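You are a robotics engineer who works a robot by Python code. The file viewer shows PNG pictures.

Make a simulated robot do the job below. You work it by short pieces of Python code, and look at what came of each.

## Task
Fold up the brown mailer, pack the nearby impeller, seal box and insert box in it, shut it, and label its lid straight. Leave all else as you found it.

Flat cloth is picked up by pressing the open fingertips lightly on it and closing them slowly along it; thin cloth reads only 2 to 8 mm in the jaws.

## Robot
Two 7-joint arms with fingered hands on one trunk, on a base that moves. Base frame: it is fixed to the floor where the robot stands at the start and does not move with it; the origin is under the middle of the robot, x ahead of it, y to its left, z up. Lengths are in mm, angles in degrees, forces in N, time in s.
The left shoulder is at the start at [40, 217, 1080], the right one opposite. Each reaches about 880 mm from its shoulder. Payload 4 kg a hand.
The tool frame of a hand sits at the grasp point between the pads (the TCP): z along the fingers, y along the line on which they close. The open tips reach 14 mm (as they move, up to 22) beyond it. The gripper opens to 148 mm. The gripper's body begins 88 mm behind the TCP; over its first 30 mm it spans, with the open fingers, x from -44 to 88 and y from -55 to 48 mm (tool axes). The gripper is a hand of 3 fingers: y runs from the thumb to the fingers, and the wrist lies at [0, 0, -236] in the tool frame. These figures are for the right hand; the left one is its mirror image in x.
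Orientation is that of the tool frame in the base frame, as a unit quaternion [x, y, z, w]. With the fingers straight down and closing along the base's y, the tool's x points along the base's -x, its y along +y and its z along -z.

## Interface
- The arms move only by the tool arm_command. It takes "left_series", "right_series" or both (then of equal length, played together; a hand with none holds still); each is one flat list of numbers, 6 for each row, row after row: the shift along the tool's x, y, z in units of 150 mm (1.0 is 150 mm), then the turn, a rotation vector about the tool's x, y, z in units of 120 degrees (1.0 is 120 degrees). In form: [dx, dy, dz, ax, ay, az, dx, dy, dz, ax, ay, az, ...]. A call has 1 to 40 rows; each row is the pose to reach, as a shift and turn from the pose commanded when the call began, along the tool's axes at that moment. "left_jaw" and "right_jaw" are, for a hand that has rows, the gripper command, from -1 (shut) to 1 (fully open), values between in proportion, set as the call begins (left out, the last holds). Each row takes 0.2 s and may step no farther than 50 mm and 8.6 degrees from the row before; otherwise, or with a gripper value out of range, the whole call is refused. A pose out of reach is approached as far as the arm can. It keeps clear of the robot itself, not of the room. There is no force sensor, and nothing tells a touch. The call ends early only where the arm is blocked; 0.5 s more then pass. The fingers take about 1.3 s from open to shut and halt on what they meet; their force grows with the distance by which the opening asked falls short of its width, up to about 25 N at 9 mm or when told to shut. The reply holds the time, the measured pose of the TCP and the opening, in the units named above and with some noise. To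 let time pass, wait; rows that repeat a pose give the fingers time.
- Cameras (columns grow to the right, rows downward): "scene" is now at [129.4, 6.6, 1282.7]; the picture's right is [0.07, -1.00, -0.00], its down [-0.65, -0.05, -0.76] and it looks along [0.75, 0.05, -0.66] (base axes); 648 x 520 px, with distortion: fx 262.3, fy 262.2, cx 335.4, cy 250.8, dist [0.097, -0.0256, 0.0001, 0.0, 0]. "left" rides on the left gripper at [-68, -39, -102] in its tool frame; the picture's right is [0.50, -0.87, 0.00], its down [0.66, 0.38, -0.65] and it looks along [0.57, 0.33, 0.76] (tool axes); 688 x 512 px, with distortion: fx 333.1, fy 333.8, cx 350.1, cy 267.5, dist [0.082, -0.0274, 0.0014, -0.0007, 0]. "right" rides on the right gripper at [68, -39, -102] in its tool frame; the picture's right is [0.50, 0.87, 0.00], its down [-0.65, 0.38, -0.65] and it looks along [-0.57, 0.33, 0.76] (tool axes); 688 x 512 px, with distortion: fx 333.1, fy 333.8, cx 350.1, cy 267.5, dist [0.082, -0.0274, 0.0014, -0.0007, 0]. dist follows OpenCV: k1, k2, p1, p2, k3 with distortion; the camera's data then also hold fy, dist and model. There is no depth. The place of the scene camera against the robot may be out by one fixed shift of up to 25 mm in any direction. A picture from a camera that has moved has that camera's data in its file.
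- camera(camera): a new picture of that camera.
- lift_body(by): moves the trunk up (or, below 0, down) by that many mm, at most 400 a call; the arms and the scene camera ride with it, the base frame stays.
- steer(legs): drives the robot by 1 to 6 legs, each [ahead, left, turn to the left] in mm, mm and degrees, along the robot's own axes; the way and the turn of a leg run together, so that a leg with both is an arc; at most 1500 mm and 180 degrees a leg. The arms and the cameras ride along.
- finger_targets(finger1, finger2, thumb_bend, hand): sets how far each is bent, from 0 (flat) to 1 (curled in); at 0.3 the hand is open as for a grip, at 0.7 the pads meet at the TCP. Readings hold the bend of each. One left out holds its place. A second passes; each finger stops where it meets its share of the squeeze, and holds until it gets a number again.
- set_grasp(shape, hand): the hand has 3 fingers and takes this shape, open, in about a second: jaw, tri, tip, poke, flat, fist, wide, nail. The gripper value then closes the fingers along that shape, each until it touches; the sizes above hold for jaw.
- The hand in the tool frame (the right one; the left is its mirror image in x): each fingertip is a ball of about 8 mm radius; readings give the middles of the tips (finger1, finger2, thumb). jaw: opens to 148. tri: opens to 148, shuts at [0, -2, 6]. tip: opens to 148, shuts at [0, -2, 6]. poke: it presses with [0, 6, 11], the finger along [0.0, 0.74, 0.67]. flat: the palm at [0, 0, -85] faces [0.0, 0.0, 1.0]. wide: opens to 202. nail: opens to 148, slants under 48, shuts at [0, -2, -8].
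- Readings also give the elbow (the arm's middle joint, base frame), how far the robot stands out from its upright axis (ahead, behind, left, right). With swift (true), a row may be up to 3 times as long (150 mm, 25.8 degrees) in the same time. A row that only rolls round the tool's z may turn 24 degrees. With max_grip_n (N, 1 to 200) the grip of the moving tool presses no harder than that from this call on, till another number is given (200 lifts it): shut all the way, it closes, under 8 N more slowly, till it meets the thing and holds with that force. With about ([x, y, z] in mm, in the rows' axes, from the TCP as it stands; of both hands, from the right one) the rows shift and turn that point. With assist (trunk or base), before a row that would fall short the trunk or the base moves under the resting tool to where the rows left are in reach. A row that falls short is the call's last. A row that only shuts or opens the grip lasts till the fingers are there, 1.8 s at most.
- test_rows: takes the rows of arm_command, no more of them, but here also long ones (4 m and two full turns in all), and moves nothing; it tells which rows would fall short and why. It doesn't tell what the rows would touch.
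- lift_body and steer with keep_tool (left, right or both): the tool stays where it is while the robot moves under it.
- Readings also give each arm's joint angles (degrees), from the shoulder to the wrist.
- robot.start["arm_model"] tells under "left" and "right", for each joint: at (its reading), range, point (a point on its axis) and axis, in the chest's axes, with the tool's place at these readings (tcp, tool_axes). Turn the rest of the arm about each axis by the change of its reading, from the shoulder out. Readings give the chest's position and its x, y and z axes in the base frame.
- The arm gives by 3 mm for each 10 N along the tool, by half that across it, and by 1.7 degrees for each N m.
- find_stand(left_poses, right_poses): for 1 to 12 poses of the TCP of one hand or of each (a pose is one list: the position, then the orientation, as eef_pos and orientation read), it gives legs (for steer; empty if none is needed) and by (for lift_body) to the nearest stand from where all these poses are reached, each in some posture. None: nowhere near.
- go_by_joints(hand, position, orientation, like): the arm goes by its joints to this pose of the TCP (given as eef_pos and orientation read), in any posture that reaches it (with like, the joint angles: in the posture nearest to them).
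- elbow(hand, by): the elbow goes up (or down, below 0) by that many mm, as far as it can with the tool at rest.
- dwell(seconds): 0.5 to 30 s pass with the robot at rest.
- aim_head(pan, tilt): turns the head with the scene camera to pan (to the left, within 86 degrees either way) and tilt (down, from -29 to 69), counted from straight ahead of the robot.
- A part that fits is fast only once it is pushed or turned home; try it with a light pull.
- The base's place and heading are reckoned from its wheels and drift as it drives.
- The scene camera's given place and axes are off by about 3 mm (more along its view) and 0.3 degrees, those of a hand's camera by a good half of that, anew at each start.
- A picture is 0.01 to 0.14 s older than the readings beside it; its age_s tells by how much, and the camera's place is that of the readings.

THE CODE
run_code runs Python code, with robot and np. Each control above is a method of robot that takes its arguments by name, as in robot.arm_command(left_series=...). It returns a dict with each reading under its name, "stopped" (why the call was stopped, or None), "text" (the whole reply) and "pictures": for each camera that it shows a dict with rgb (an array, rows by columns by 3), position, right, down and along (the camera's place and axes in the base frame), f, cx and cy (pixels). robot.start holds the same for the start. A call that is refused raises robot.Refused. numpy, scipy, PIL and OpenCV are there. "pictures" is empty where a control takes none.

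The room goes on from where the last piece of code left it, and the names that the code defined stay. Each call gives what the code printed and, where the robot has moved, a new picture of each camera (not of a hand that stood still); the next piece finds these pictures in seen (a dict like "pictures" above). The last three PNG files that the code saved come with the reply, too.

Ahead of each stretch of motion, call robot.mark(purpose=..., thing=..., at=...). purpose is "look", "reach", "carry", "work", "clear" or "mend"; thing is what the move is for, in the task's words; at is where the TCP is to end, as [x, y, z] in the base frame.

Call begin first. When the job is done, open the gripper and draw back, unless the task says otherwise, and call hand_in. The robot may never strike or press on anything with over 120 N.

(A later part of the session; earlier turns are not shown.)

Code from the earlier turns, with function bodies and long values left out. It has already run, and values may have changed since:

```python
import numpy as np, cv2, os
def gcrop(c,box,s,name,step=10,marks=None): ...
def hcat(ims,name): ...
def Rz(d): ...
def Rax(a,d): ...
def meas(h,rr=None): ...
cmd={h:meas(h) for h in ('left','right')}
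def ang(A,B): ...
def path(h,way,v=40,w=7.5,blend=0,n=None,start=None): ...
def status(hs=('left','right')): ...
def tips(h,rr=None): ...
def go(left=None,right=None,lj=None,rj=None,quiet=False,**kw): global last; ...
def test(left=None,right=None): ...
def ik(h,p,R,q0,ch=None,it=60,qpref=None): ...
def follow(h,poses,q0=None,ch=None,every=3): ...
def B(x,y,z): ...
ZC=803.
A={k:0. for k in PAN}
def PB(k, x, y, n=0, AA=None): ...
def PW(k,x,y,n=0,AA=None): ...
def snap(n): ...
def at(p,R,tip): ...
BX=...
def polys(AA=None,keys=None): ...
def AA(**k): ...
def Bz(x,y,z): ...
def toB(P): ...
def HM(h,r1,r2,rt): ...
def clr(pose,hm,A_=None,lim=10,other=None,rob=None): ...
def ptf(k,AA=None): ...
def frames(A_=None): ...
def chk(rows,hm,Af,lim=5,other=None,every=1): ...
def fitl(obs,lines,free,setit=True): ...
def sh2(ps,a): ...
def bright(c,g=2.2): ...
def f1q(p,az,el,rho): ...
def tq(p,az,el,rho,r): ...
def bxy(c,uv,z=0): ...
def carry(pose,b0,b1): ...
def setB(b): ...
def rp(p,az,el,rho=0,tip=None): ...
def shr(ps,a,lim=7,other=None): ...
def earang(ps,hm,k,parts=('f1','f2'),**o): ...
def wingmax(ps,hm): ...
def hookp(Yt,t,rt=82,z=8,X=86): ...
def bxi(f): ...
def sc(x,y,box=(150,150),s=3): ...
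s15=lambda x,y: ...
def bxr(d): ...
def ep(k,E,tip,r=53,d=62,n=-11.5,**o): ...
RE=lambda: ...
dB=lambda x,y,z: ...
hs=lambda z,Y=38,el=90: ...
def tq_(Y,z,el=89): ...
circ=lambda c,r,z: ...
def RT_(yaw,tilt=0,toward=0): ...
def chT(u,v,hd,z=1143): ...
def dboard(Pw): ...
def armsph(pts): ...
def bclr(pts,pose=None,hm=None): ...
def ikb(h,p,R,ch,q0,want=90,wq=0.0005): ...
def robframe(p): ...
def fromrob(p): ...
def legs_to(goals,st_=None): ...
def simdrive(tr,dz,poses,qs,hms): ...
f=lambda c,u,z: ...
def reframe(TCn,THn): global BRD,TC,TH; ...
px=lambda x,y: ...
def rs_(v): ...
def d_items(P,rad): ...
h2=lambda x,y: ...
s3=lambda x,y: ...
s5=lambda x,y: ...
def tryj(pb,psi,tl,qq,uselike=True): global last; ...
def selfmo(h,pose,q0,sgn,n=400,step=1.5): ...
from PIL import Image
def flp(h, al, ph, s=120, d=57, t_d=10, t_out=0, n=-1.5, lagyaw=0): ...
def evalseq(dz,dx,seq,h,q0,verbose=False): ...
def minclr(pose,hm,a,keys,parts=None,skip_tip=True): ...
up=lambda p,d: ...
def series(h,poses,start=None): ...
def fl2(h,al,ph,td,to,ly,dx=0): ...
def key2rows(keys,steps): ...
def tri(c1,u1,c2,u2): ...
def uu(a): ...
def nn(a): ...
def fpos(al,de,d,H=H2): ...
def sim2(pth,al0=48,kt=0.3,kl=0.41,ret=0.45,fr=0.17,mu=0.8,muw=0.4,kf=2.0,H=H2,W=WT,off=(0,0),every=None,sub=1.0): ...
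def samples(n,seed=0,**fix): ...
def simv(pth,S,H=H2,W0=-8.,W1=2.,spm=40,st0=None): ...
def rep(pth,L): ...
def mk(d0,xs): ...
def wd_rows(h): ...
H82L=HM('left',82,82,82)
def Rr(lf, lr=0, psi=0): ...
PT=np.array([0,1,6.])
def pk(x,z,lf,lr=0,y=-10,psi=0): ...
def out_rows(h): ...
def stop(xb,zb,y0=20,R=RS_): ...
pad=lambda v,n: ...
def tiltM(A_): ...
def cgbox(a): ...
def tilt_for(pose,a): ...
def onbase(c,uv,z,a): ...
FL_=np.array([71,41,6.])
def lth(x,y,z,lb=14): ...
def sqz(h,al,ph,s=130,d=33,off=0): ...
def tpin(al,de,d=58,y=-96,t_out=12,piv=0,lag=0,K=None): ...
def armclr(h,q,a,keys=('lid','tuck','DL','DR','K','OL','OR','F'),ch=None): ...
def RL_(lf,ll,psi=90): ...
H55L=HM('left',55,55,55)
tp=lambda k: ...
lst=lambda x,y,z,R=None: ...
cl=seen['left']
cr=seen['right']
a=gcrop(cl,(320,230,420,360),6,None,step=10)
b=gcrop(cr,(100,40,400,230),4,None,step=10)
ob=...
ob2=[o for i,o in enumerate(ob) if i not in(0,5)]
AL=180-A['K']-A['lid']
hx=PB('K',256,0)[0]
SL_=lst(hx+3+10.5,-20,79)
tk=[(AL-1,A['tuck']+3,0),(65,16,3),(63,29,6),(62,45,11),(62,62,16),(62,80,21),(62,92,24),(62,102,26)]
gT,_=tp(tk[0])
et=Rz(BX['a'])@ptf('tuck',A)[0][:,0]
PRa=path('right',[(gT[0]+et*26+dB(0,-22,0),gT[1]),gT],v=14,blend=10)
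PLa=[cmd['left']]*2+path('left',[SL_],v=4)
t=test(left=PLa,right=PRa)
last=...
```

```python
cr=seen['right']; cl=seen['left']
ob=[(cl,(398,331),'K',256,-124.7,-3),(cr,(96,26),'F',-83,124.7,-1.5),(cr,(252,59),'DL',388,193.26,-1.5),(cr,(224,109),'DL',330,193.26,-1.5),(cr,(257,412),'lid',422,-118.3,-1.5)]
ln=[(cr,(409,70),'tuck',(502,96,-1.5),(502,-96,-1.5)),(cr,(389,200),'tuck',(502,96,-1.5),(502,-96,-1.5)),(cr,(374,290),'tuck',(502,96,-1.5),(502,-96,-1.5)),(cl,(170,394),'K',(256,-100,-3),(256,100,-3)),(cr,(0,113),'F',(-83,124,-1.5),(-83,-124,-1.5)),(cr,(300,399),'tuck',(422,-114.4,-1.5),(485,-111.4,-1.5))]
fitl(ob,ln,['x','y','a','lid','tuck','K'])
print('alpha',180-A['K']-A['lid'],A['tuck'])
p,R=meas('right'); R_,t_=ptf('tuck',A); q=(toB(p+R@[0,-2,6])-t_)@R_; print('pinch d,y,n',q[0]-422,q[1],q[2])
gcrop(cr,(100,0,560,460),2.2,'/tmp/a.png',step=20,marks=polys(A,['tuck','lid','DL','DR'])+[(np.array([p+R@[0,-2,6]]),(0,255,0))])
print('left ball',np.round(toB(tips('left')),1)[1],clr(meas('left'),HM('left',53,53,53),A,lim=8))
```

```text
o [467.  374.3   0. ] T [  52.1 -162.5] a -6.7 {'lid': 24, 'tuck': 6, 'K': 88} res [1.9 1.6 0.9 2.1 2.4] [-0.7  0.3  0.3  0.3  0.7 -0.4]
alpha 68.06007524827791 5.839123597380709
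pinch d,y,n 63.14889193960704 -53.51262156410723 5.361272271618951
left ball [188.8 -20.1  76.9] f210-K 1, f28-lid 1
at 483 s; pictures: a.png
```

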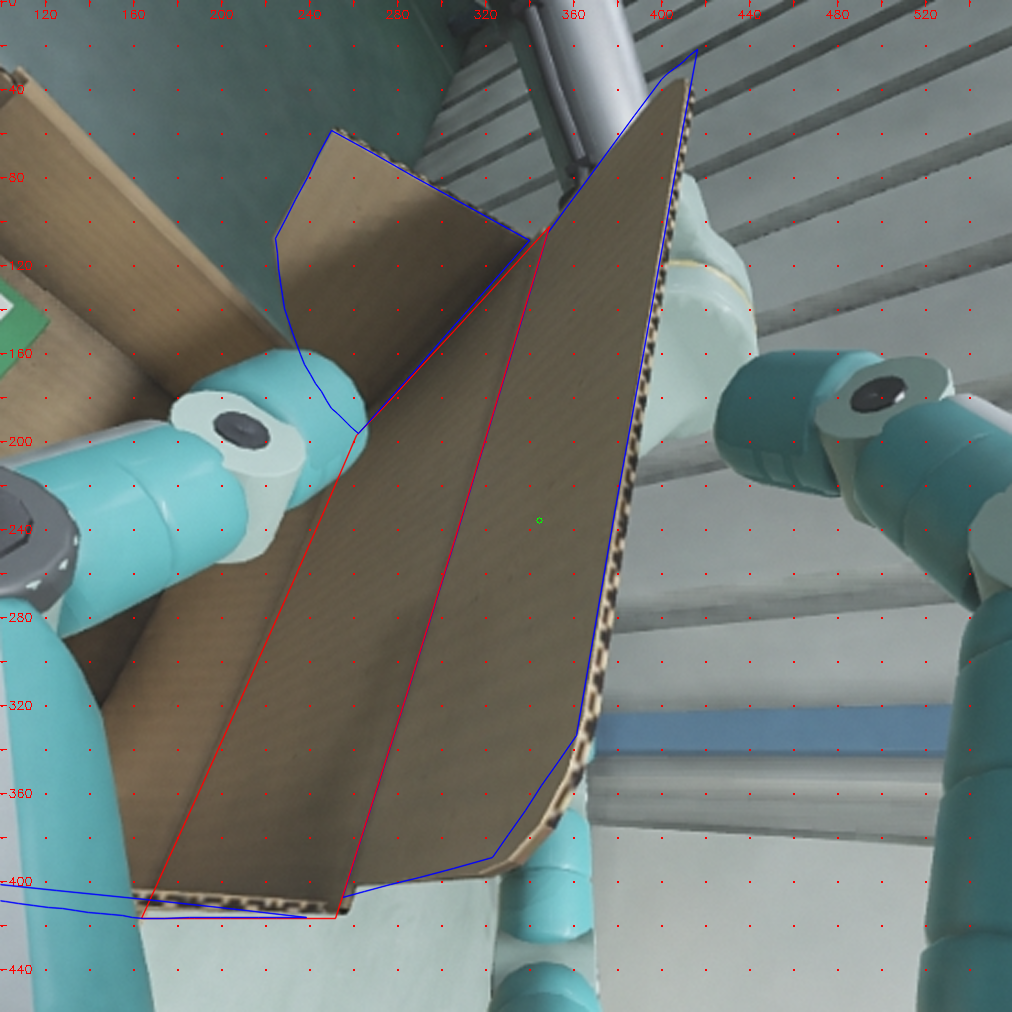

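```python
TP_=dict(d=64,y=-53,piv=21)
tk=[(66.5,10,0),(65,19,3),(63.5,31,6),(62.5,46,10),(62,62,15),(62,80,20),(62,92,23),(62,102,25)]
k1=key2rows(tk[:5],[2,2,3,3]); FR=[tp(k)[0] for k in k1]
t=test(right=FR)
robot.mark(purpose='work',thing="mailer lid's tuck flap",at=tp(tk[-1])[0][0].tolist())
go(right=[cmd['right']],rj=-1,quiet=True); print(last['right_fingertips'],last['right_gripper_width'])
go(right=FR); print(last['right_fingertips']); status(['left'])
a_=tp(tk[4])[1]
cs=snap('scene'); gcrop(cs,(230,100,460,310),4.5,'/tmp/a.png',step=10,marks=polys(a_,['lid','DL','DR','tuck','F']))
```

```text
every row is in reach
right fingertips at the last pose, as now bent (base frame): [[462.0, 339.0, 1056.0], [525.0, 306.0, 1057.0], [486.0, 310.0, 996.0]]
[[11.0, 3.6, 3.6], [-10.2, 12.1, 2.1], [-0.2, -0.6, 1.4]] 11.4
right pos [ 491.9  312.  1041.4] err [ 1.8 -1.2  2.5] rot err 0.4 w 9.3 q [ 107.9   60.1 -106.1  124.6  -50.6   11.6  140.6] elb [ 199.7 -100.  1119.5]
    tips [[486.0, 319.4, 1040.5], [501.6, 311.9, 1054.2], [492.6, 313.0, 1040.5]] bend [0.7, 0.69, 0.73]
clock 489.1 stopped None chest [28.1, 439.0, 1065.3]
[[8.7, 0.0, 3.9], [-8.6, 13.5, 1.3], [-0.2, -0.6, 1.4]]
left pos [691.  366.9 862.7] err [-0.  -0.3  0. ] rot err 0.3 w 92.0 q [ 83.6  14.1 -75.9  48.8 -97.3  83.4  -2.5] elb [ 451.7  669.6 1033.1]
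    tips [[676.6, 404.7, 825.6], [651.8, 333.1, 880.9], [744.6, 353.0, 866.9]] bend [0.45, 0.45, 0.45]
clock 489.1 stopped None chest [28.1, 439.0, 1065.3]
at 489 s; pictures: scene, right, a.png
```

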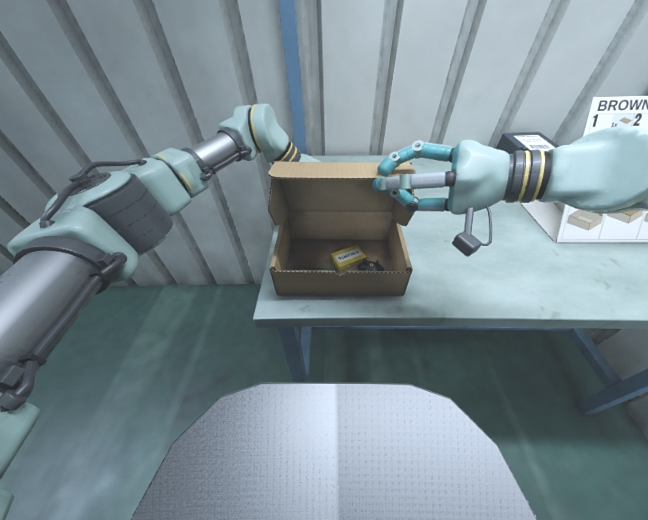

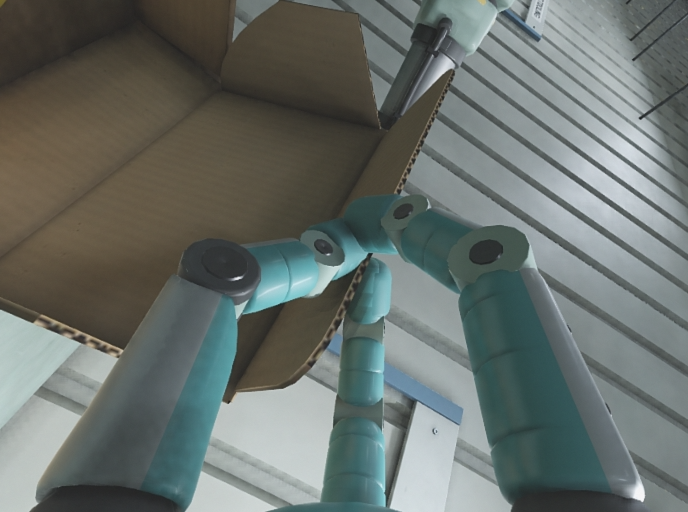

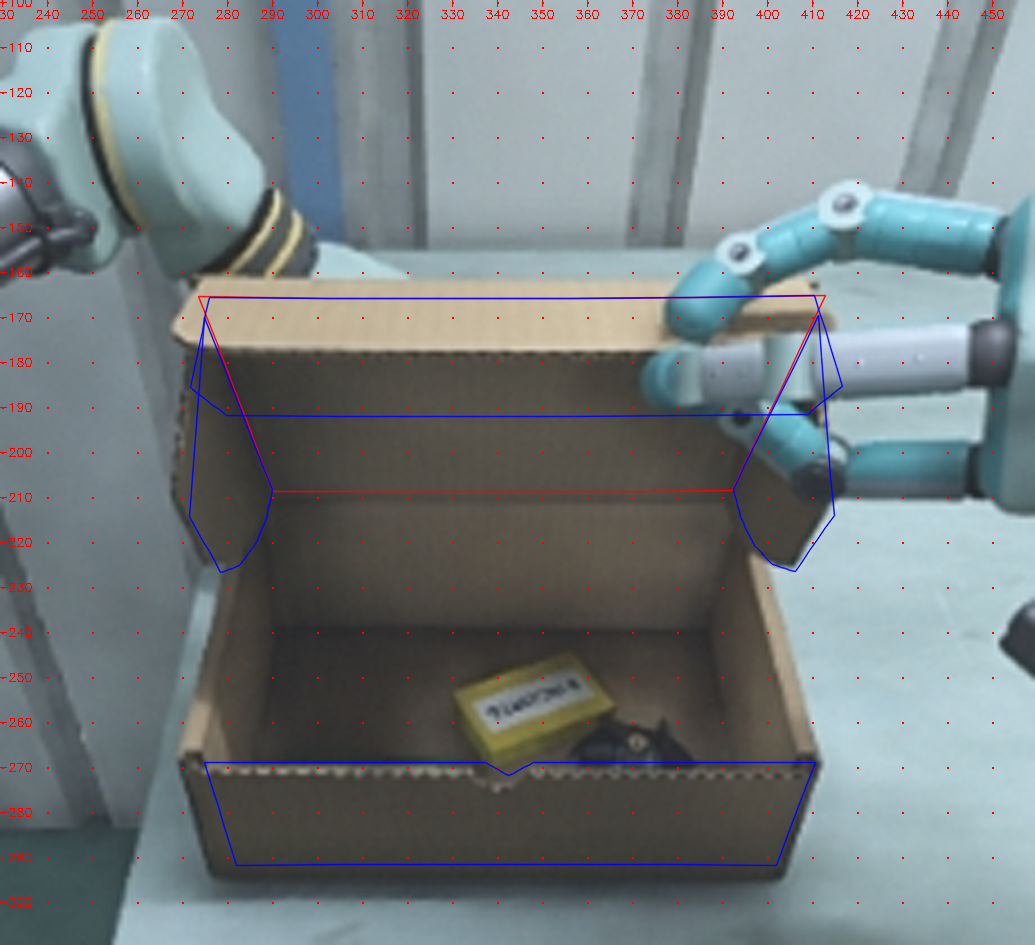

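```python
cr=seen['right']; cl=snap('left')
A.update(lid=27,tuck=48)
ob=[(cr,(279,1),'DL',330,193.26,-1.5),(cr,(357,14),'DL',388,193.26,-1.5),(cr,(227,402),'lid',422,-118.3,-1.5),(cr,(383,128),'lid',420,118.3,-1.5),(cr,(220,88),'K',256,119,0),(cs,(272,271),'F',-83,124.7,-1.5),(cs,(409.5,270.5),'F',-83,-124.7,-1.5)]
ln=[(cr,(446,88),'tuck',(502,96,-1.5),(502,-96,-1.5)),(cr,(404,180),'tuck',(502,96,-1.5),(502,-96,-1.5)),(cr,(362,265),'tuck',(502,96,-1.5),(502,-96,-1.5)),(cr,(335,322),'tuck',(502,96,-1.5),(502,-96,-1.5)),(cr,(10,287),'K',(256,-100,0),(256,100,0))]
fitl(ob[:5],ln,['x','y','a','lid','tuck','DL'])
print('alpha',180-A['K']-A['lid'],A['tuck'])
R_,t_=ptf('tuck',A)
for n_,t in zip(('f1','f2','th'),tips('right')): q=(toB(t)-t_)@R_; print(n_,'d,y,n',np.round([q[0]-422,q[1],q[2]+1.5],1))
gcrop(cr,(180,0,520,430),2.6,'/tmp/a.png',step=20,marks=polys(A,['tuck','lid','DL','DR']))
gcrop(cl,(100,200,500,512),2.5,'/tmp/b.png',step=20,marks=polys(A,['K','lid']))
print('left ball',np.round(toB(tips('left')),1)[1],clr(meas('left'),HM('left',53,53,53),A,lim=8))
```

```text
o [476.4 367.7   0. ] T [  62.2 -168.1] a -2.6 {'lid': 29, 'tuck': 54, 'DL': 83} res [0.8 3.  2.7 4.8 6.7] [-1.3  0.4  0.3  0.6 -1.2]
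alpha 63.03257712500234 54.47234572031296
f1 d,y,n [ 86.7 -47.8   9.4]
f2 d,y,n [ 73.  -54.6  -6.5]
th d,y,n [ 79.8 -53.9   8.4]
left ball [176.7 -26.6  77.9] f14-K 8, f211-K -9, f210-lid -9
at 489 s; pictures: a.png, b.png
```

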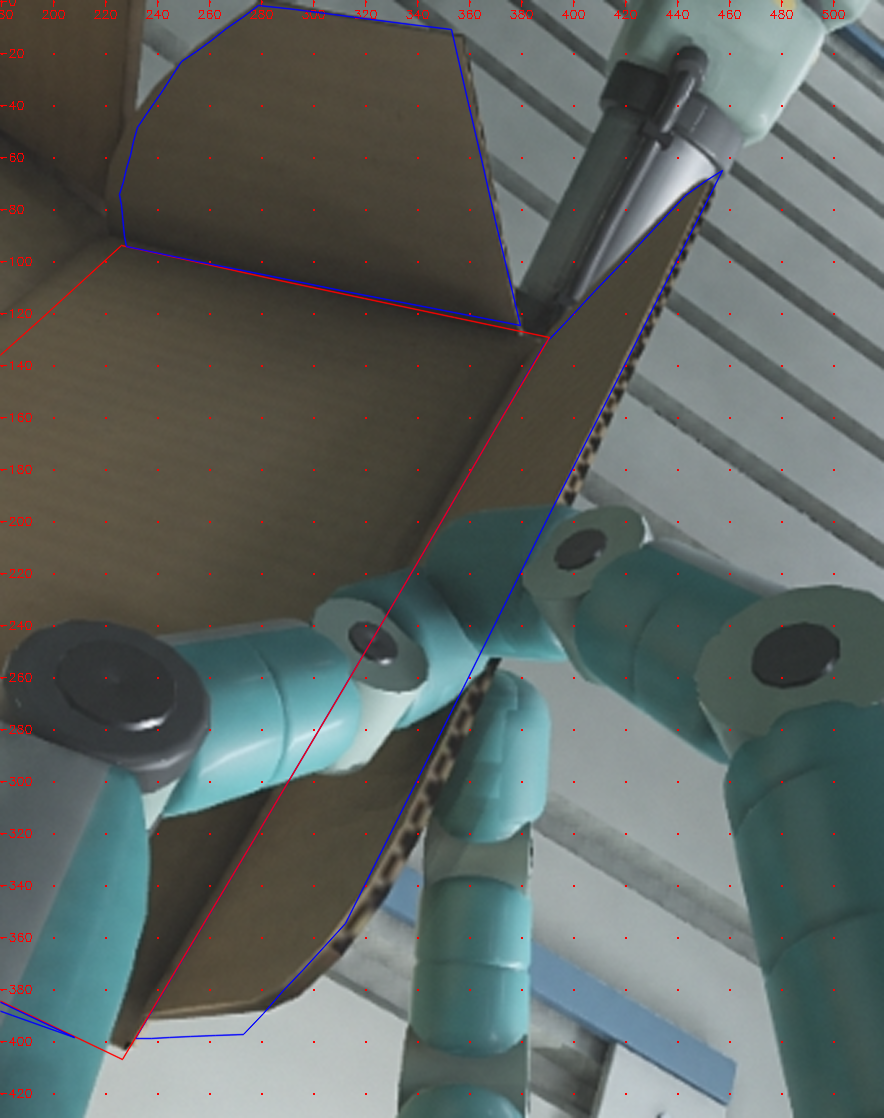

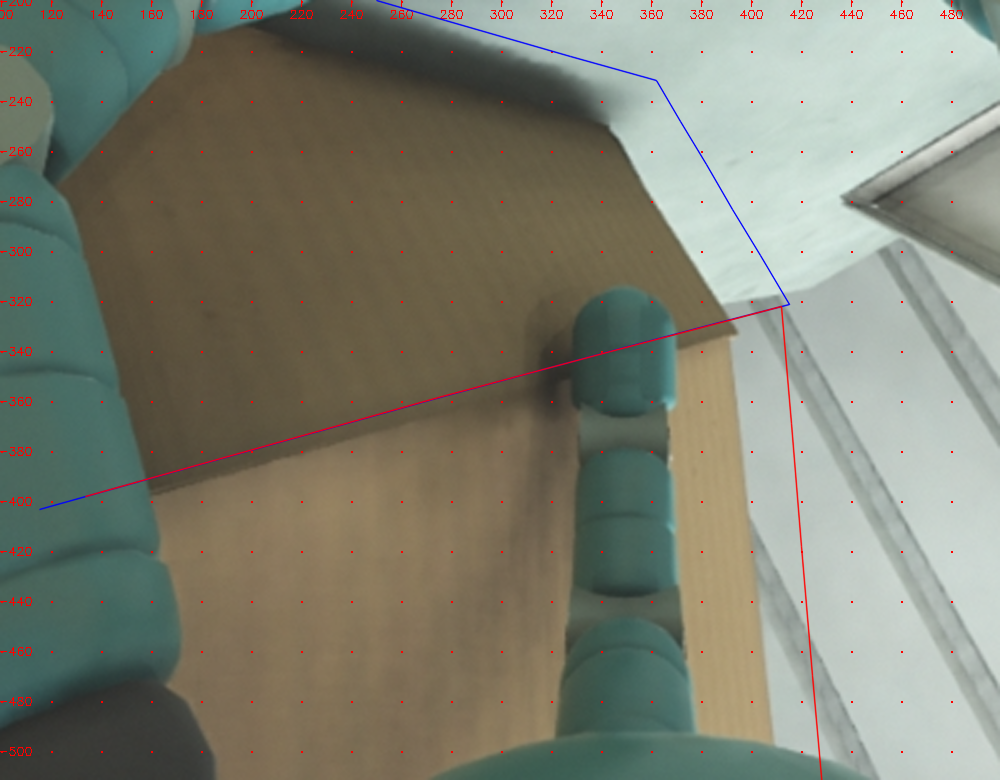

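```python
ob=[(cr,(279,1),'DL',330,193.26,-1.5),(cr,(357,14),'DL',388,193.26,-1.5),(cr,(227,402),'lid',422,-118.3,-1.5),(cr,(380,128),'lid',422,118.3,-1.5),(cr,(221,89),'K',256,119,0),(cl,(394,333),'K',256,-124.7,-3),(cl,(347,257),'K',171.5,-124.7,-3)]
ln+=[(cl,(165,395),'K',(256,-100,-3),(256,100,-3)),(cl,(404,450),'lid',(256,-119,-3),(422,-119,-3)),(cl,(200,209),'K',(170,-100,-3),(170,100,-3))]
fitl(ob,ln,['x','y','a','lid','tuck','DL','K'])
print('alpha',180-A['K']-A['lid'],A['tuck'],'hinge',PB('K',256,0)-[0,0,ZC])
R_,t_=ptf('tuck',A)
for n_,t in zip(('f1','f2','th'),tips('right')): q=(toB(t)-t_)@R_; print(n_,'d,y,n',np.round([q[0]-422,q[1],q[2]+1.5],1))
gcrop(cr,(180,0,520,430),2.6,'/tmp/a.png',step=20,marks=polys(A,['tuck','lid','DL','DR']))
print('left ball',np.round(toB(tips('left')),1)[1],clr(meas('left'),HM('left',53,53,53),A,lim=10))
Rm=(Rz(BX['a'])@R_).T@meas('right')[1]; print('tool axes in tuck frame (d,y,n inner)\n',np.round(Rm,2))
```

```text
o [457.6 377.    0. ] T [  42.6 -160.8] a -7.1 {'lid': 34, 'tuck': 57, 'DL': 85, 'K': 82} res [0.5 3.2 2.6 9.  5.  4.3 7.9] [  0.2   0.5  -0.3  -0.4 -10.8   1.9  -0.8   0.7]
alpha 63.42576212848092 56.522227960010774 hinge [182.6   0.   83.8]
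f1 d,y,n [ 73.2 -53.6   5.1]
f2 d,y,n [ 58.5 -59.1 -10.5]
th d,y,n [ 65.8 -59.1   4.2]
left ball [198.1 -19.4  77.9] f210-K 3, f210-lid 2
tool axes in tuck frame (d,y,n inner)
 [[ 0.9  0.  -0.4]
 [ 0.3  0.2  0.9]
 [ 0.1 -1.   0.2]]
at 489 s; pictures: a.png
```

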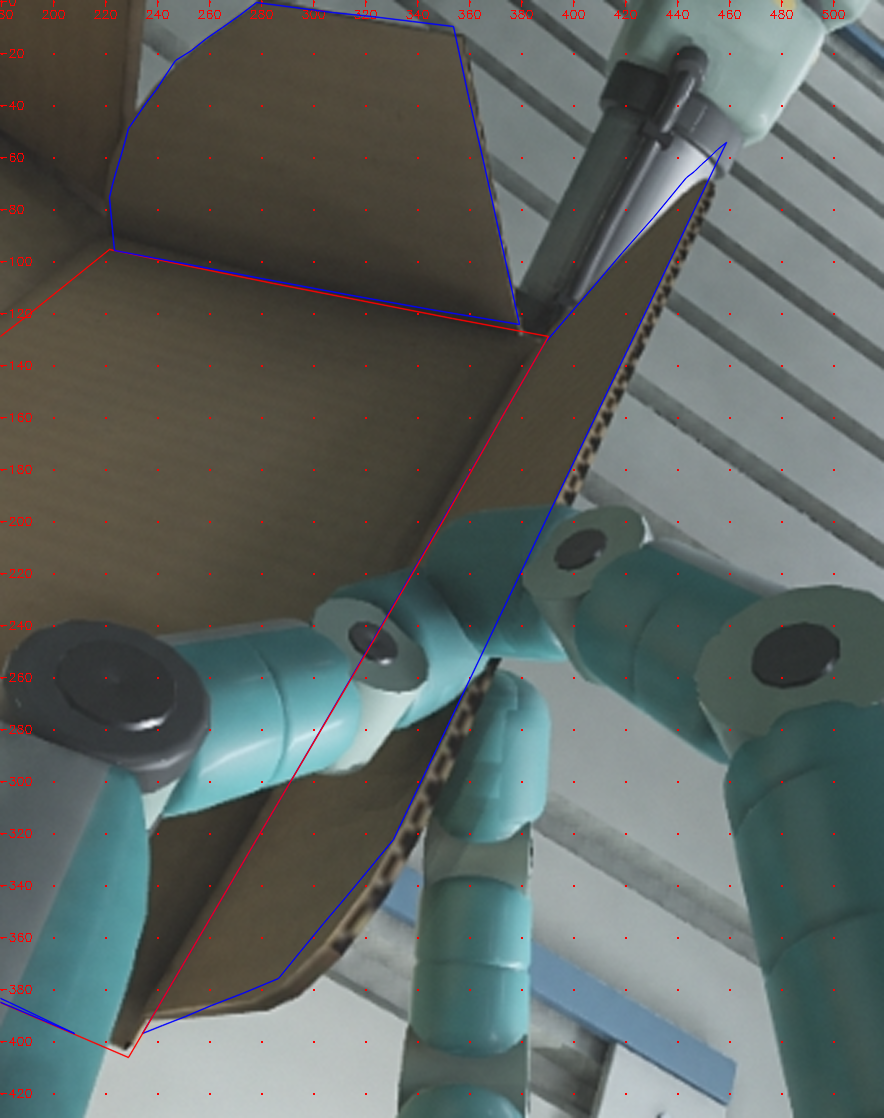

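```python
A['tilt']=-1.0; A['K']=88; A['lid']=27
obs_=[(cs,(272,271),'F',-83,124.7,-1.5),(cs,(409.5,270.5),'F',-83,-124.7,-1.5),(cs,(272.5,162.5),'lid',422,118.3,-3),(cs,(411,163),'lid',422,-118.3,-3)]
fitl(ob+obs_,ln,['x','y','a','lid','tuck','DL','K','tilt'],setit=False)
fitl(ob[:5],ln[:5],['x','y','z','a','lid','tuck','DL'],setit=False)
fitl(ob[:5],ln[:4],['x','y','z','a','lid','tuck','DL'],setit=False)
A['tilt']=0
im=gcrop(cr,(0,0,260,420),3,None,step=20,marks=polys(A,['K','lid','DR','IL'])); im=np.clip(im.astype(float)*1.6,0,255).astype(np.uint8); Image.fromarray(im).save('/tmp/a.png')
```

```text
o [458.4 378.6   0. ] T [  43.1 -159.1] a -7.2 {'lid': 35, 'tuck': 56, 'DL': 86, 'K': 84, 'tilt': 2} res [0.4 3.3 2.1 8.9 5.1 4.5 8.5 1.1 2.1 0.7 0.9] [  0.2   0.5  -0.3  -0.4 -10.5   2.1  -0.6   1.1]
o [484.5 366.   -9.1] T [  70.4 -168.9] a -0.7 {'lid': 27, 'tuck': 51, 'DL': 77} res [2.  3.3 3.  4.6 2. ] [-2.   0.3  0.6  1.1 -1.6]
o [474.5 374.  -10. ] T [  59.7 -162. ] a -4.5 {'lid': 25, 'tuck': 54, 'DL': 81} res [1.6 2.8 2.2 4.8 0.8] [-0.7  0.5  0.1  0.2]
at 489 s; pictures: a.png
```

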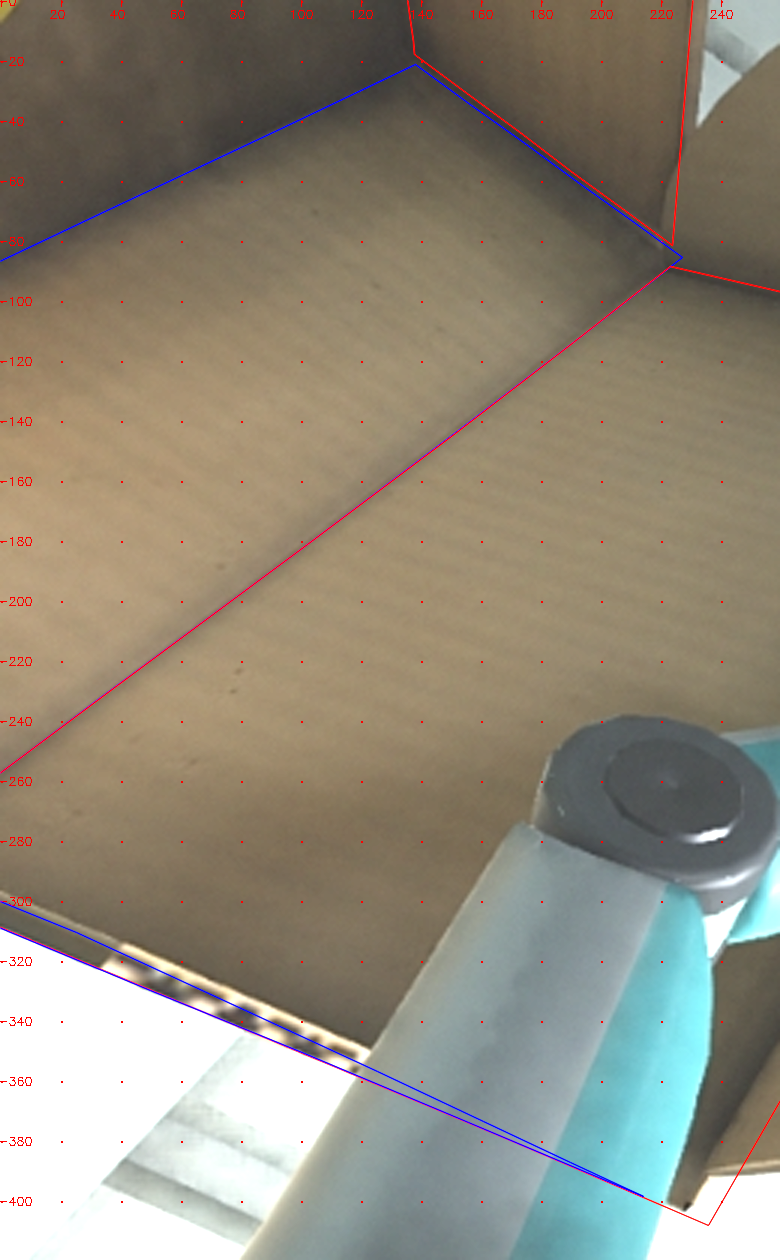

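```python
ob=[(cr,(279,1),'DL',330,193.26,-1.5),(cr,(357,14),'DL',388,193.26,-1.5),(cr,(227,402),'lid',422,-118.3,-1.5),(cr,(380,128),'DL',412,120.3,-1.5),(cr,(221,89),'K',256,119,0),(cl,(394,333),'K',256,-124.7,-3),(cr,(36,319),'DR',388,-193.26,-1.5)]
ln[4]=(cr,(10,247),'K',(256,-100,0),(256,100,0))
fitl(ob,ln[:7],['x','y','a','lid','tuck','DL','DR'])
print('alpha',180-A['K']-A['lid'],A['tuck'],'hinge',PB('K',256,0)-[0,0,ZC])
R_,t_=ptf('tuck',A)
for n_,t in zip(('f1','f2','th'),tips('right')): q=(toB(t)-t_)@R_; print(n_,'d,y,n',np.round([q[0]-422,q[1],q[2]+1.5],1))
gcrop(cr,(180,0,520,430),2.6,'/tmp/a.png',step=20,marks=polys(A,['tuck','lid','DL','DR']))
print('left ball',np.round(toB(tips('left')),1)[1],clr(meas('left'),HM('left',53,53,53),A,lim=10))
Rm=(Rz(BX['a'])@R_).T@meas('right')[1]; print('tool axes in tuck frame (d,y,n inner)\n',Rm.round(2).tolist())
```

```text
o [461.2 376.6   0. ] T [  46.2 -160.8] a -7.3 {'lid': 27, 'tuck': 61, 'DL': 91, 'DR': 85} res [0.5 0.2 5.4 2.6 2.5 0.8 1.1] [ 0.2  0.5 -0.3 -0.4  2.6 -0.1  0.5]
alpha 65.24852045361055 60.5336959966883 hinge [174.4   0.   84.4]
f1 d,y,n [ 73.1 -53.6   5.2]
f2 d,y,n [ 57.8 -59.   -9.8]
th d,y,n [ 65.6 -59.1   4.6]
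left ball [194.5 -19.   77.9] f210-K 6, f29-lid 6
tool axes in tuck frame (d,y,n inner)
 [[0.93, -0.0, -0.36], [0.35, 0.22, 0.91], [0.08, -0.98, 0.21]]
at 489 s; pictures: a.png
```

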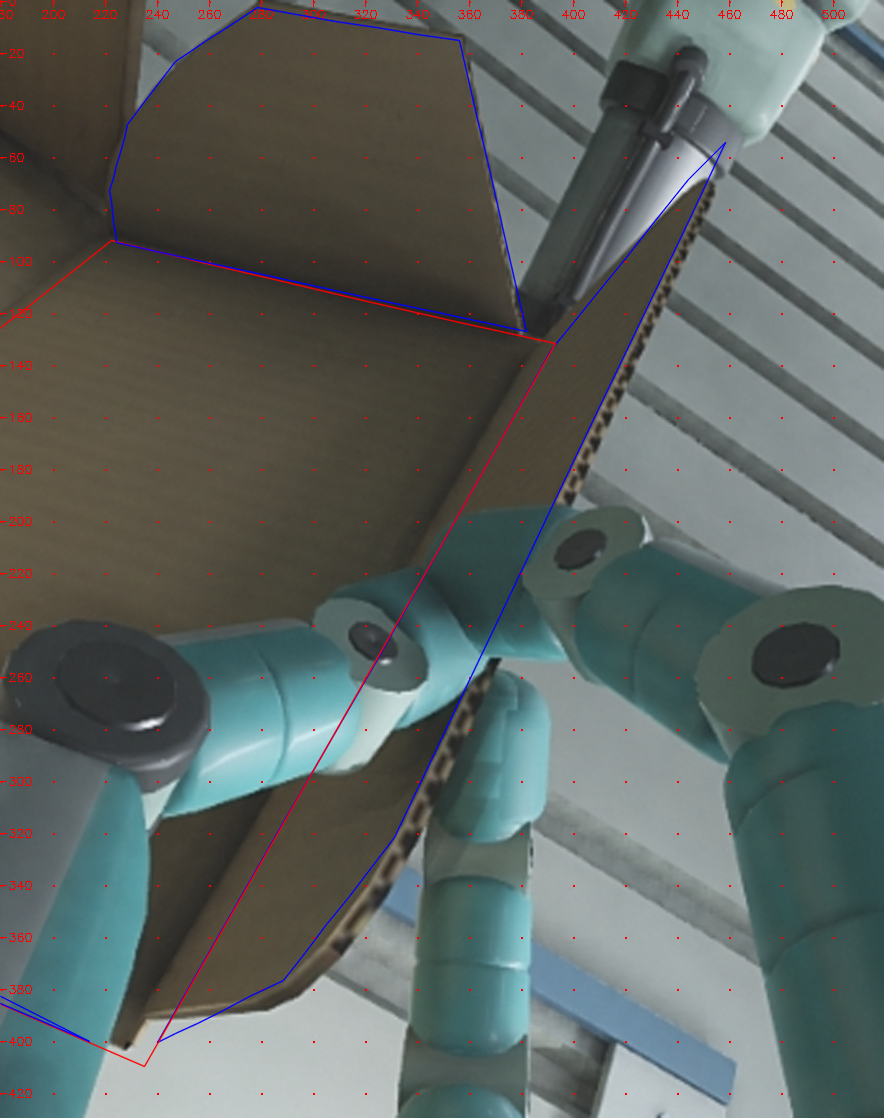

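```python
def hold_rel(k,a,pose):
    R_,t_=ptf(k,a); Q=Rz(BX['a'])@R_; return (toB(pose[0])-t_)@R_,Q.T@pose[1]
REL=hold_rel('tuck',A,cmd['right']); print(REL[0]-[422,0,0])
def hp(al,de,dx=0,dto=0,dpv=0):
    a=AA(lid=180-A['K']-al,tuck=de,DL=86,DR=86); R_,t_=ptf('tuck',a); c=np.array([422+66,-56,-1.5])
    Q=Rax([1,0,0],dto)@Rax([0,0,1],dpv); p=c+Q@(REL[0]-c)
    return (Bz(*(R_@p+t_+[dx,0,0])),Rz(BX['a'])@R_@Q@REL[1]),a
HG=HM('right',14,16,5)
for de in (90,100,106):
    for dto,dpv in ((0,0),(12,0),(-12,0),(12,6),(18,0)):
        p,a=hp(60,de,0,dto,dpv); print(de,dto,dpv,np.round(toB(p[0]-236*p[1][:,2])),{k:round(v) for k,v in minclr(p,HG,a,['DR','lid','RR','F']).items()})
```

```text
[ 68.  -59.2   4.9]
90 0 0 [ -63. -274.  192.] {'DR': 5, 'lid': 42, 'RR': 45, 'F': 38}
90 12 0 [ -85. -260.  230.] {'DR': 2, 'lid': 43, 'RR': 62, 'F': 56}
90 -12 0 [ -40. -278.  152.] {'DR': 8, 'lid': 38, 'RR': 29, 'F': 20}
90 12 6 [-104. -250.  217.] {'DR': 8, 'lid': 44, 'RR': 61, 'F': 53}
90 18 0 [ -96. -250.  248.] {'DR': 4, 'lid': 43, 'RR': 70, 'F': 65}
100 0 0 [ -54. -274.  165.] {'DR': -2, 'lid': 42, 'RR': 16, 'F': 11}
100 12 0 [ -83. -260.  199.] {'DR': -2, 'lid': 43, 'RR': 34, 'F': 28}
100 -12 0 [ -25. -278.  130.] {'DR': -1, 'lid': 38, 'RR': 1, 'F': -6}
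100 12 6 [ -99. -250.  183.] {'DR': 3, 'lid': 44, 'RR': 32, 'F': 23}
100 18 0 [ -96. -250.  215.] {'DR': -4, 'lid': 43, 'RR': 42, 'F': 37}
106 0 0 [ -47. -274.  150.] {'DR': -5, 'lid': 42, 'RR': 2, 'F': 2}
106 12 0 [ -79. -260.  181.] {'DR': -6, 'lid': 43, 'RR': 18, 'F': 14}
106 -12 0 [ -14. -278.  118.] {'DR': -4, 'lid': 38, 'RR': -4, 'F': -1}
106 12 6 [ -93. -250.  164.] {'DR': 0, 'lid': 44, 'RR': 15, 'F': 5}
106 18 0 [ -94. -250.  196.] {'DR': -5, 'lid': 43, 'RR': 26, 'F': 21}
at 489 s; pictures: none, as the robot has not moved
```

```python
k2=key2rows([(65.2,60.5,0,0,0),(63.5,68,3,2,1),(62,80,6,5,3),(60.5,100,7,10,6)],[2,2,4]); FR=[hp(*k)[0] for k in k2]
print([round(np.linalg.norm(b[0]-a[0])) for a,b in zip([cmd['right']]+FR,FR)],[round(ang(a[1],b[1]),1) for a,b in zip([cmd['right']]+FR,FR)])
t=test(right=FR); follow('right',FR,every=2)
if 'every row' in t['text']:
    robot.mark(purpose='work',thing="mailer lid's tuck flap",at=FR[-1][0].tolist())
    go(right=FR); print(last['right_fingertips']); status(['left'])
    b_=BX['o'].copy(); BX['o']=B(6,0,0); a_=hp(*k2[-1])[1]
    cs=snap('scene'); gcrop(cs,(230,100,460,310),4.5,'/tmp/a.png',step=10,marks=polys(a_,['lid','DL','DR','tuck','F']))
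    cl=snap('left'); gcrop(cl,(100,200,500,512),2.5,'/tmp/b.png',step=20,marks=polys(a_,['K','lid']))
```

```text
[7, 6, 9, 9, 7, 6, 6, 6] [np.float64(4.8), np.float64(4.7), np.float64(7.0), np.float64(7.1), np.float64(5.6), np.float64(5.7), np.float64(5.7), np.float64(5.7)]
every row is in reach
right fingertips at the last pose, as now bent (base frame): [[498.0, 319.0, 979.0], [498.0, 314.0, 1000.0], [502.0, 313.0, 984.0]]
0 [ 489.4  313.2 1032.4] q [ 108.   60. -109.  125.  -54.    8.  140.] e 0 0 elb [ 202. -102. 1122.] wr [ 377.  113. 1087.]
2 [ 490.4  312.9 1017.1] q [ 116.   57. -124.  129.  -57.   -9.  139.] e 0 0 elb [ 205.  -95. 1145.] wr [ 363.  120. 1061.]
4 [ 494.2  312.2 1002.3] q [ 119.   53. -136.  131.  -52.  -28.  130.] e 0 0 elb [ 220.  -83. 1160.] wr [ 351.  127. 1030.]
6 [499.5 311.3 990.5] q [ 115.   51. -139.  132.  -49.  -41.  120.] e 0 0 elb [ 236.  -76. 1149.] wr [ 345.  134. 1000.]
7 [502.8 310.8 985.2] q [ 112.   50. -139.  132.  -49.  -47.  117.] e 0 0 elb [ 244.  -73. 1139.] wr [344. 137. 984.]
right pos [501.5 311.7 987. ] err [-1.3  0.9  1.8] rot err 0.5 w 9.0 q [ 103.1   55.7 -125.6  133.   -45.5  -38.1  104.6] elb [ 228.1  -88.5 1099. ]
    tips [[498.6, 320.1, 981.4], [496.3, 315.6, 1001.2], [502.0, 313.4, 987.8]] bend [0.7, 0.7, 0.73]
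clock 491.1 stopped None chest [28.4, 440.4, 1065.4]
[[9.5, 1.2, 4.2], [-5.0, 14.8, -0.4], [0.0, 1.1, 1.6]]
left pos [691.3 367.  862.2] err [ 0.3 -0.2 -0.5] rot err 0.2 w 92.0 q [ 83.5  14.1 -75.9  48.8 -97.3  83.4  -2.4] elb [ 454.7  670.3 1031.4]
    tips [[677.0, 404.8, 825.1], [652.0, 333.3, 880.5], [744.8, 353.0, 866.4]] bend [0.45, 0.45, 0.45]
clock 491.1 stopped None chest [28.4, 440.4, 1065.4]
at 491 s; pictures: scene, right, a.png, b.png
```

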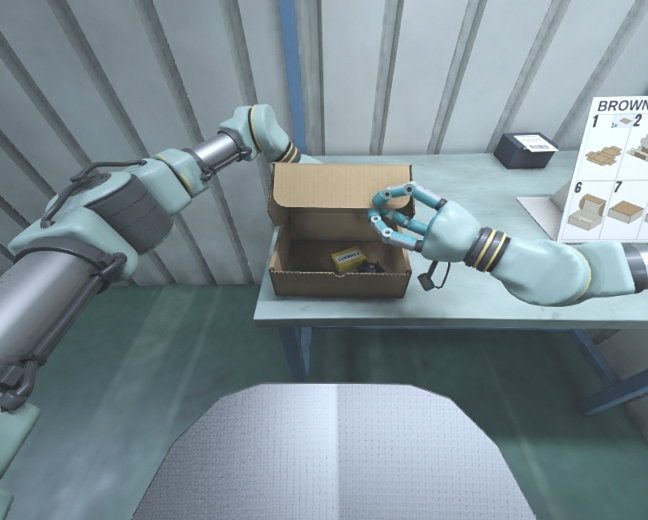

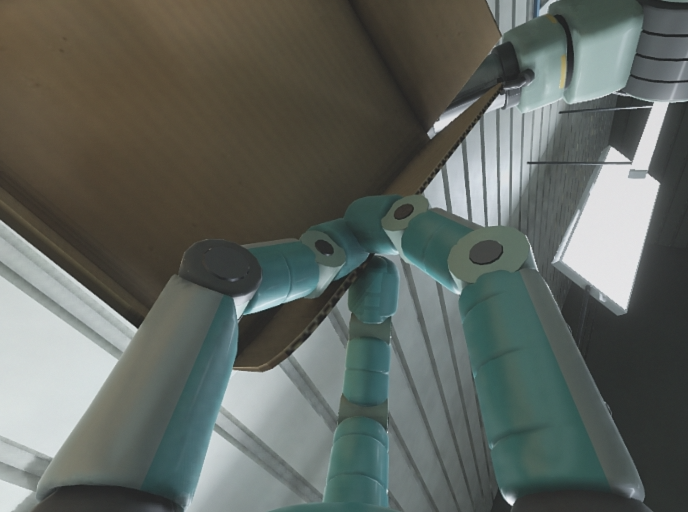

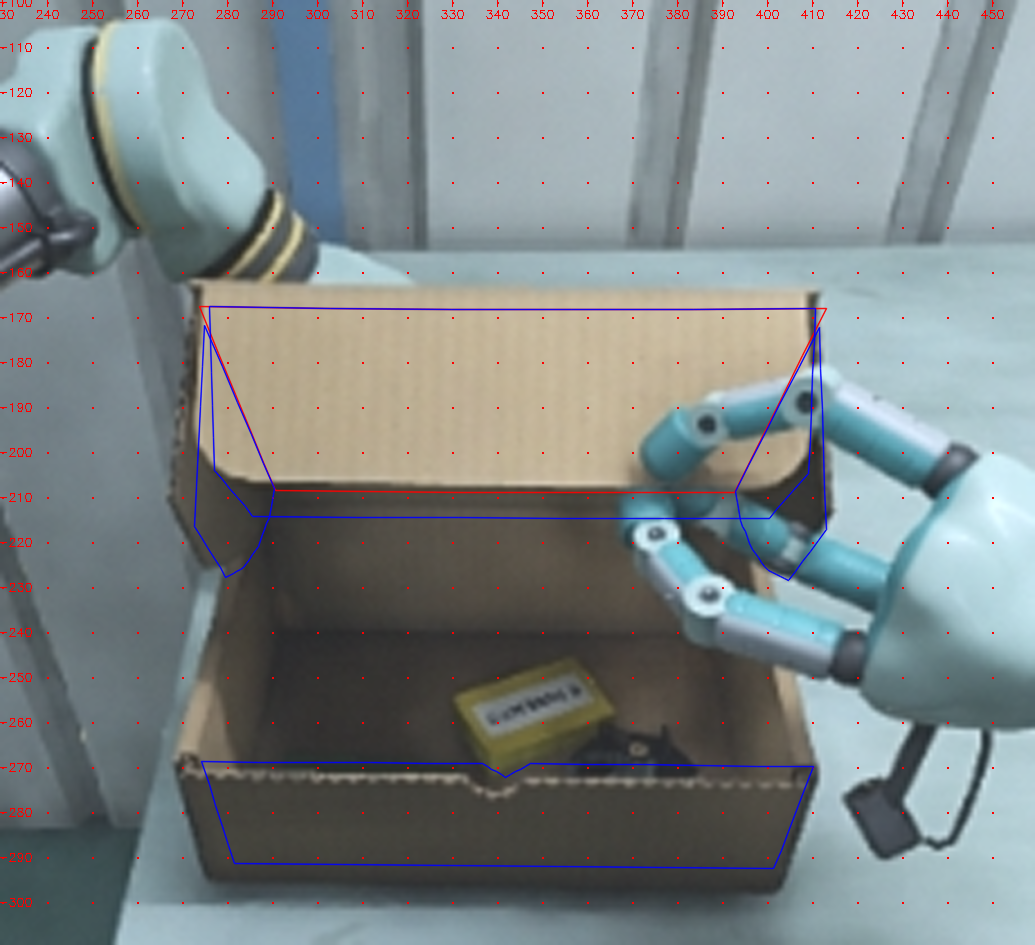

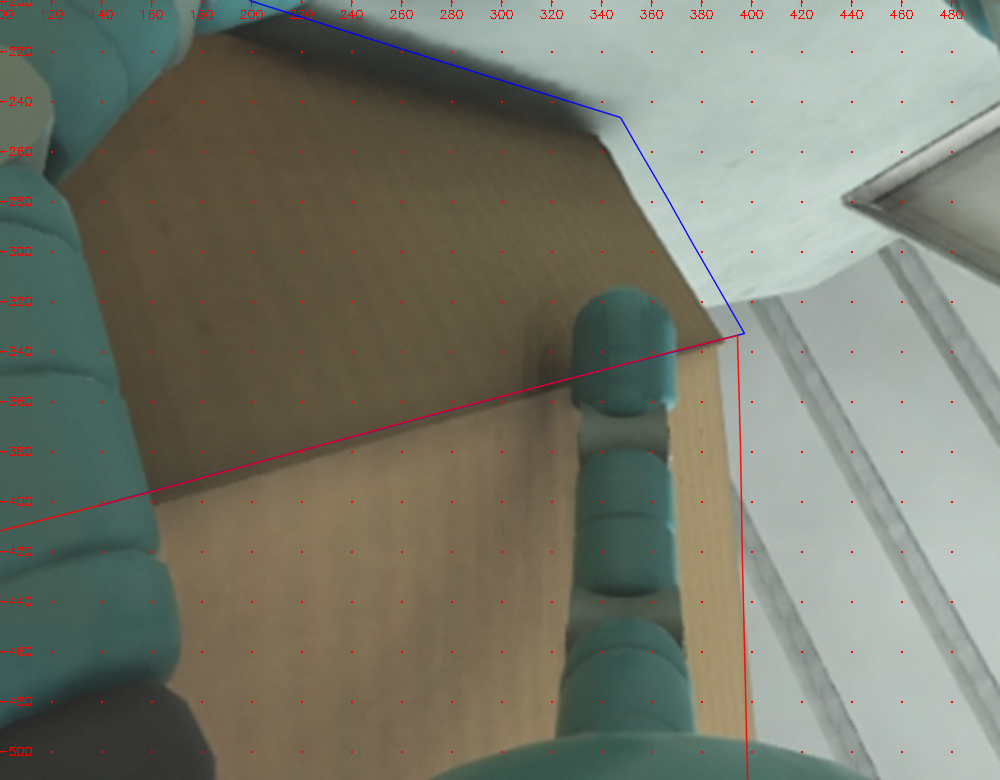

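```python
cr=seen['right']
ob=[(cs,(272,162.5),'lid',422,118.3,-3),(cs,(411.5,164.5),'lid',422,-118.3,-3),(cs,(271,271),'F',-83,124.7,-1.5),(cs,(408.5,273.5),'F',-83,-124.7,-1.5),(cl,(389,336.5),'K',256,-124.7,-3),(cr,(501,37),'DL',388,193.26,-1.5),(cr,(428,133),'DL',412,120.3,-1.5),(cs,(267.5,210),'DL',388,193.26,-1.5),(cs,(414.5,213),'DR',388,-193.26,-1.5)]
ln=[(cs,(300,207),'tuck',(502,96,-1.5),(502,-96,-1.5)),(cs,(360,208),'tuck',(502,96,-1.5),(502,-96,-1.5)),(cr,(490,103),'tuck',(502,96,-1.5),(502,-96,-1.5)),(cr,(425,185),'tuck',(502,96,-1.5),(502,-96,-1.5)),(cr,(320,315),'tuck',(502,96,-1.5),(502,-96,-1.5)),(cl,(165,399.5),'K',(256,-100,-3),(256,100,-3)),(cl,(396,450),'lid',(256,-119,-3),(422,-119,-3))]
A.update(tuck=95,DL=85,DR=85)
fitl(ob,ln,['x','y','a','lid','tuck','DL','DR'])
print('alpha',180-A['K']-A['lid'],A['tuck'])
print(clr(meas('right'),HM('right',14,18,5),A,lim=20)); print('left ball',np.round(toB(tips('left')),1)[1])
gcrop(cs,(255,150,430,305),6,'/tmp/a.png',step=10,marks=polys(A,['lid','DL','DR','tuck','F']))
```

```text
o [461.8 382.    0. ] T [  46.3 -155.4] a -8.5 {'lid': 27, 'tuck': 103, 'DL': 84, 'DR': 84} res [3.2 3.4 0.3 1.5 1.3 1.5 1.7 1.  0.4] [ 2.3  2.6  0.7 -0.3 -1.8  0.9 -1.8]
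alpha 64.98356742108726 102.91573671444142
thumb4-DR 3, thumb12-tuck 5, f112-tuck -3, f212-tuck -8, cam1-F 17, cam1-FR 19
left ball [195.3 -20.1  77.5]
at 491 s; pictures: a.png
```

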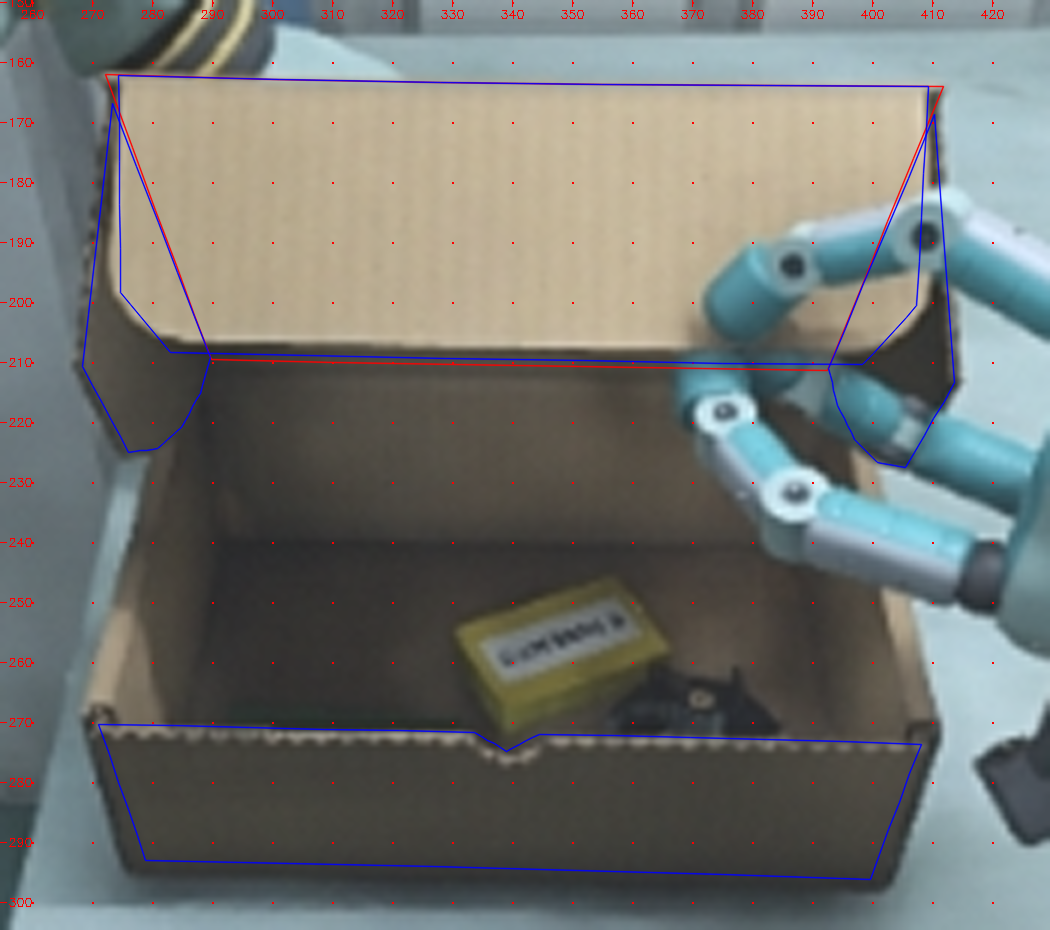

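```python
AL=180-A['K']-A['lid']
RFL=RL_(10,35,90)
def sqz(h,al,ph,s=134,d=24,off=0,dx=0):
    k='DL' if h=='left' else 'DR'; sy=1 if h=='left' else -1
    a=AA(lid=180-A['K']-al,DL=ph,DR=ph); P=PW(k,256+s,sy*(118.32+d),-1.5-8.5,a)+dB(dx,sy*off,0)
    if h=='right': return at(P,Rr(5,57),PT),a
    return at(P,RFL,FL_),a
LW=sqz('left',AL,84,off=16)[0]
PLf=path('left',[lst(203,5,82),(Bz(243,130,85),RL_(8,35,86)),(Bz(228,235,118),RL_(10,35,88)),(LW[0]+dB(40,22,-12),LW[1]),LW],v=23,blend=40)
print(len(PLf),toB(LW[0]))
q=np.array(last['left_joint angles'],float)
for i,p in enumerate(PLf):
    q=ik('left',*p,q)[0]; s_=clr(p,H55L,A,lim=10)
    if s_: print(i,s_)
print(np.round(q),armclr('left',q,A),clr(LW,H82L,A,lim=20))
UN=[(p[0]+dB(-3,0,0)*min(1,(i+1)/3),p[1]) for i,p in enumerate(FR[-2::-1]+[hp(65.2,60.5)[0]])] if False else None
FRb=FR[-2::-1]; UN=[(p[0]+dB(-3,0,0)*min(1,(i+1)/3),p[1]) for i,p in enumerate(FRb)]
t=test(left=PLf,right=[cmd['right']]*len(PLf)+UN)
```

```text
14 [143.7 208.4 168.1]
[ 92.  44. -75.  77. -96.  96.   0.] lid 194 f212-DL 15
every row is in reach
left fingertips at the last pose, as now bent (base frame): [[617.0, 604.0, 933.0], [596.0, 530.0, 986.0], [687.0, 556.0, 974.0]]
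right fingertips at the last pose, as now bent (base frame): [[478.0, 322.0, 1032.0], [489.0, 315.0, 1046.0], [485.0, 316.0, 1032.0]]
at 491 s; pictures: scene
```

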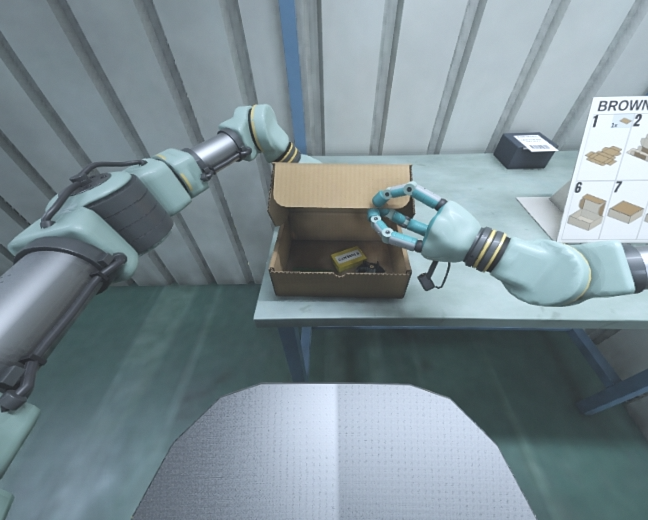

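```python
robot.mark(purpose='reach',thing="mailer lid's dust flaps",at=LW[0].tolist())
go(left=PLf,quiet=True)
robot.mark(purpose='work',thing="mailer lid's tuck flap",at=UN[-1][0].tolist())
last=robot.dwell(seconds=1.5)
go(left=[LW]*len(UN),right=UN,lj=1); print(last['right_fingertips'])
cs=snap('scene'); gcrop(cs,(255,140,430,305),6,'/tmp/a.png',step=10,marks=polys(AA(tuck=64),['lid','DL','DR','tuck','F']))
```

```text
left pos [632.7 568.1 969.4] err [-2.   1.2 -1.7] rot err 0.5 w 148.1 q [ 90.6  45.1 -72.5  79.3 -97.6  96.1   1.6] elb [ 390.4  858.2 1082.9]
    tips [[608.1, 626.0, 917.4], [578.3, 513.7, 997.5], [712.7, 553.0, 979.2]] bend [0.3, 0.3, 0.3]
right pos [ 484.6  314.6 1031.3] err [-1.8  0.9 -1.1] rot err 0.6 w 5.2 q [ 113.2   59.7 -115.5  127.5  -31.1    4.   120.1] elb [ 196.2  -99.4 1136.9]
    tips [[478.2, 323.7, 1031.0], [488.3, 315.9, 1046.0], [486.0, 316.9, 1031.0]] bend [0.7, 0.71, 0.7]
clock 499.1 stopped None chest [28.3, 441.1, 1067.5]
[[9.9, 1.6, 4.8], [-3.7, 14.7, -0.5], [-0.1, 0.3, 2.7]]
at 499 s; pictures: scene, right, left, a.png
```

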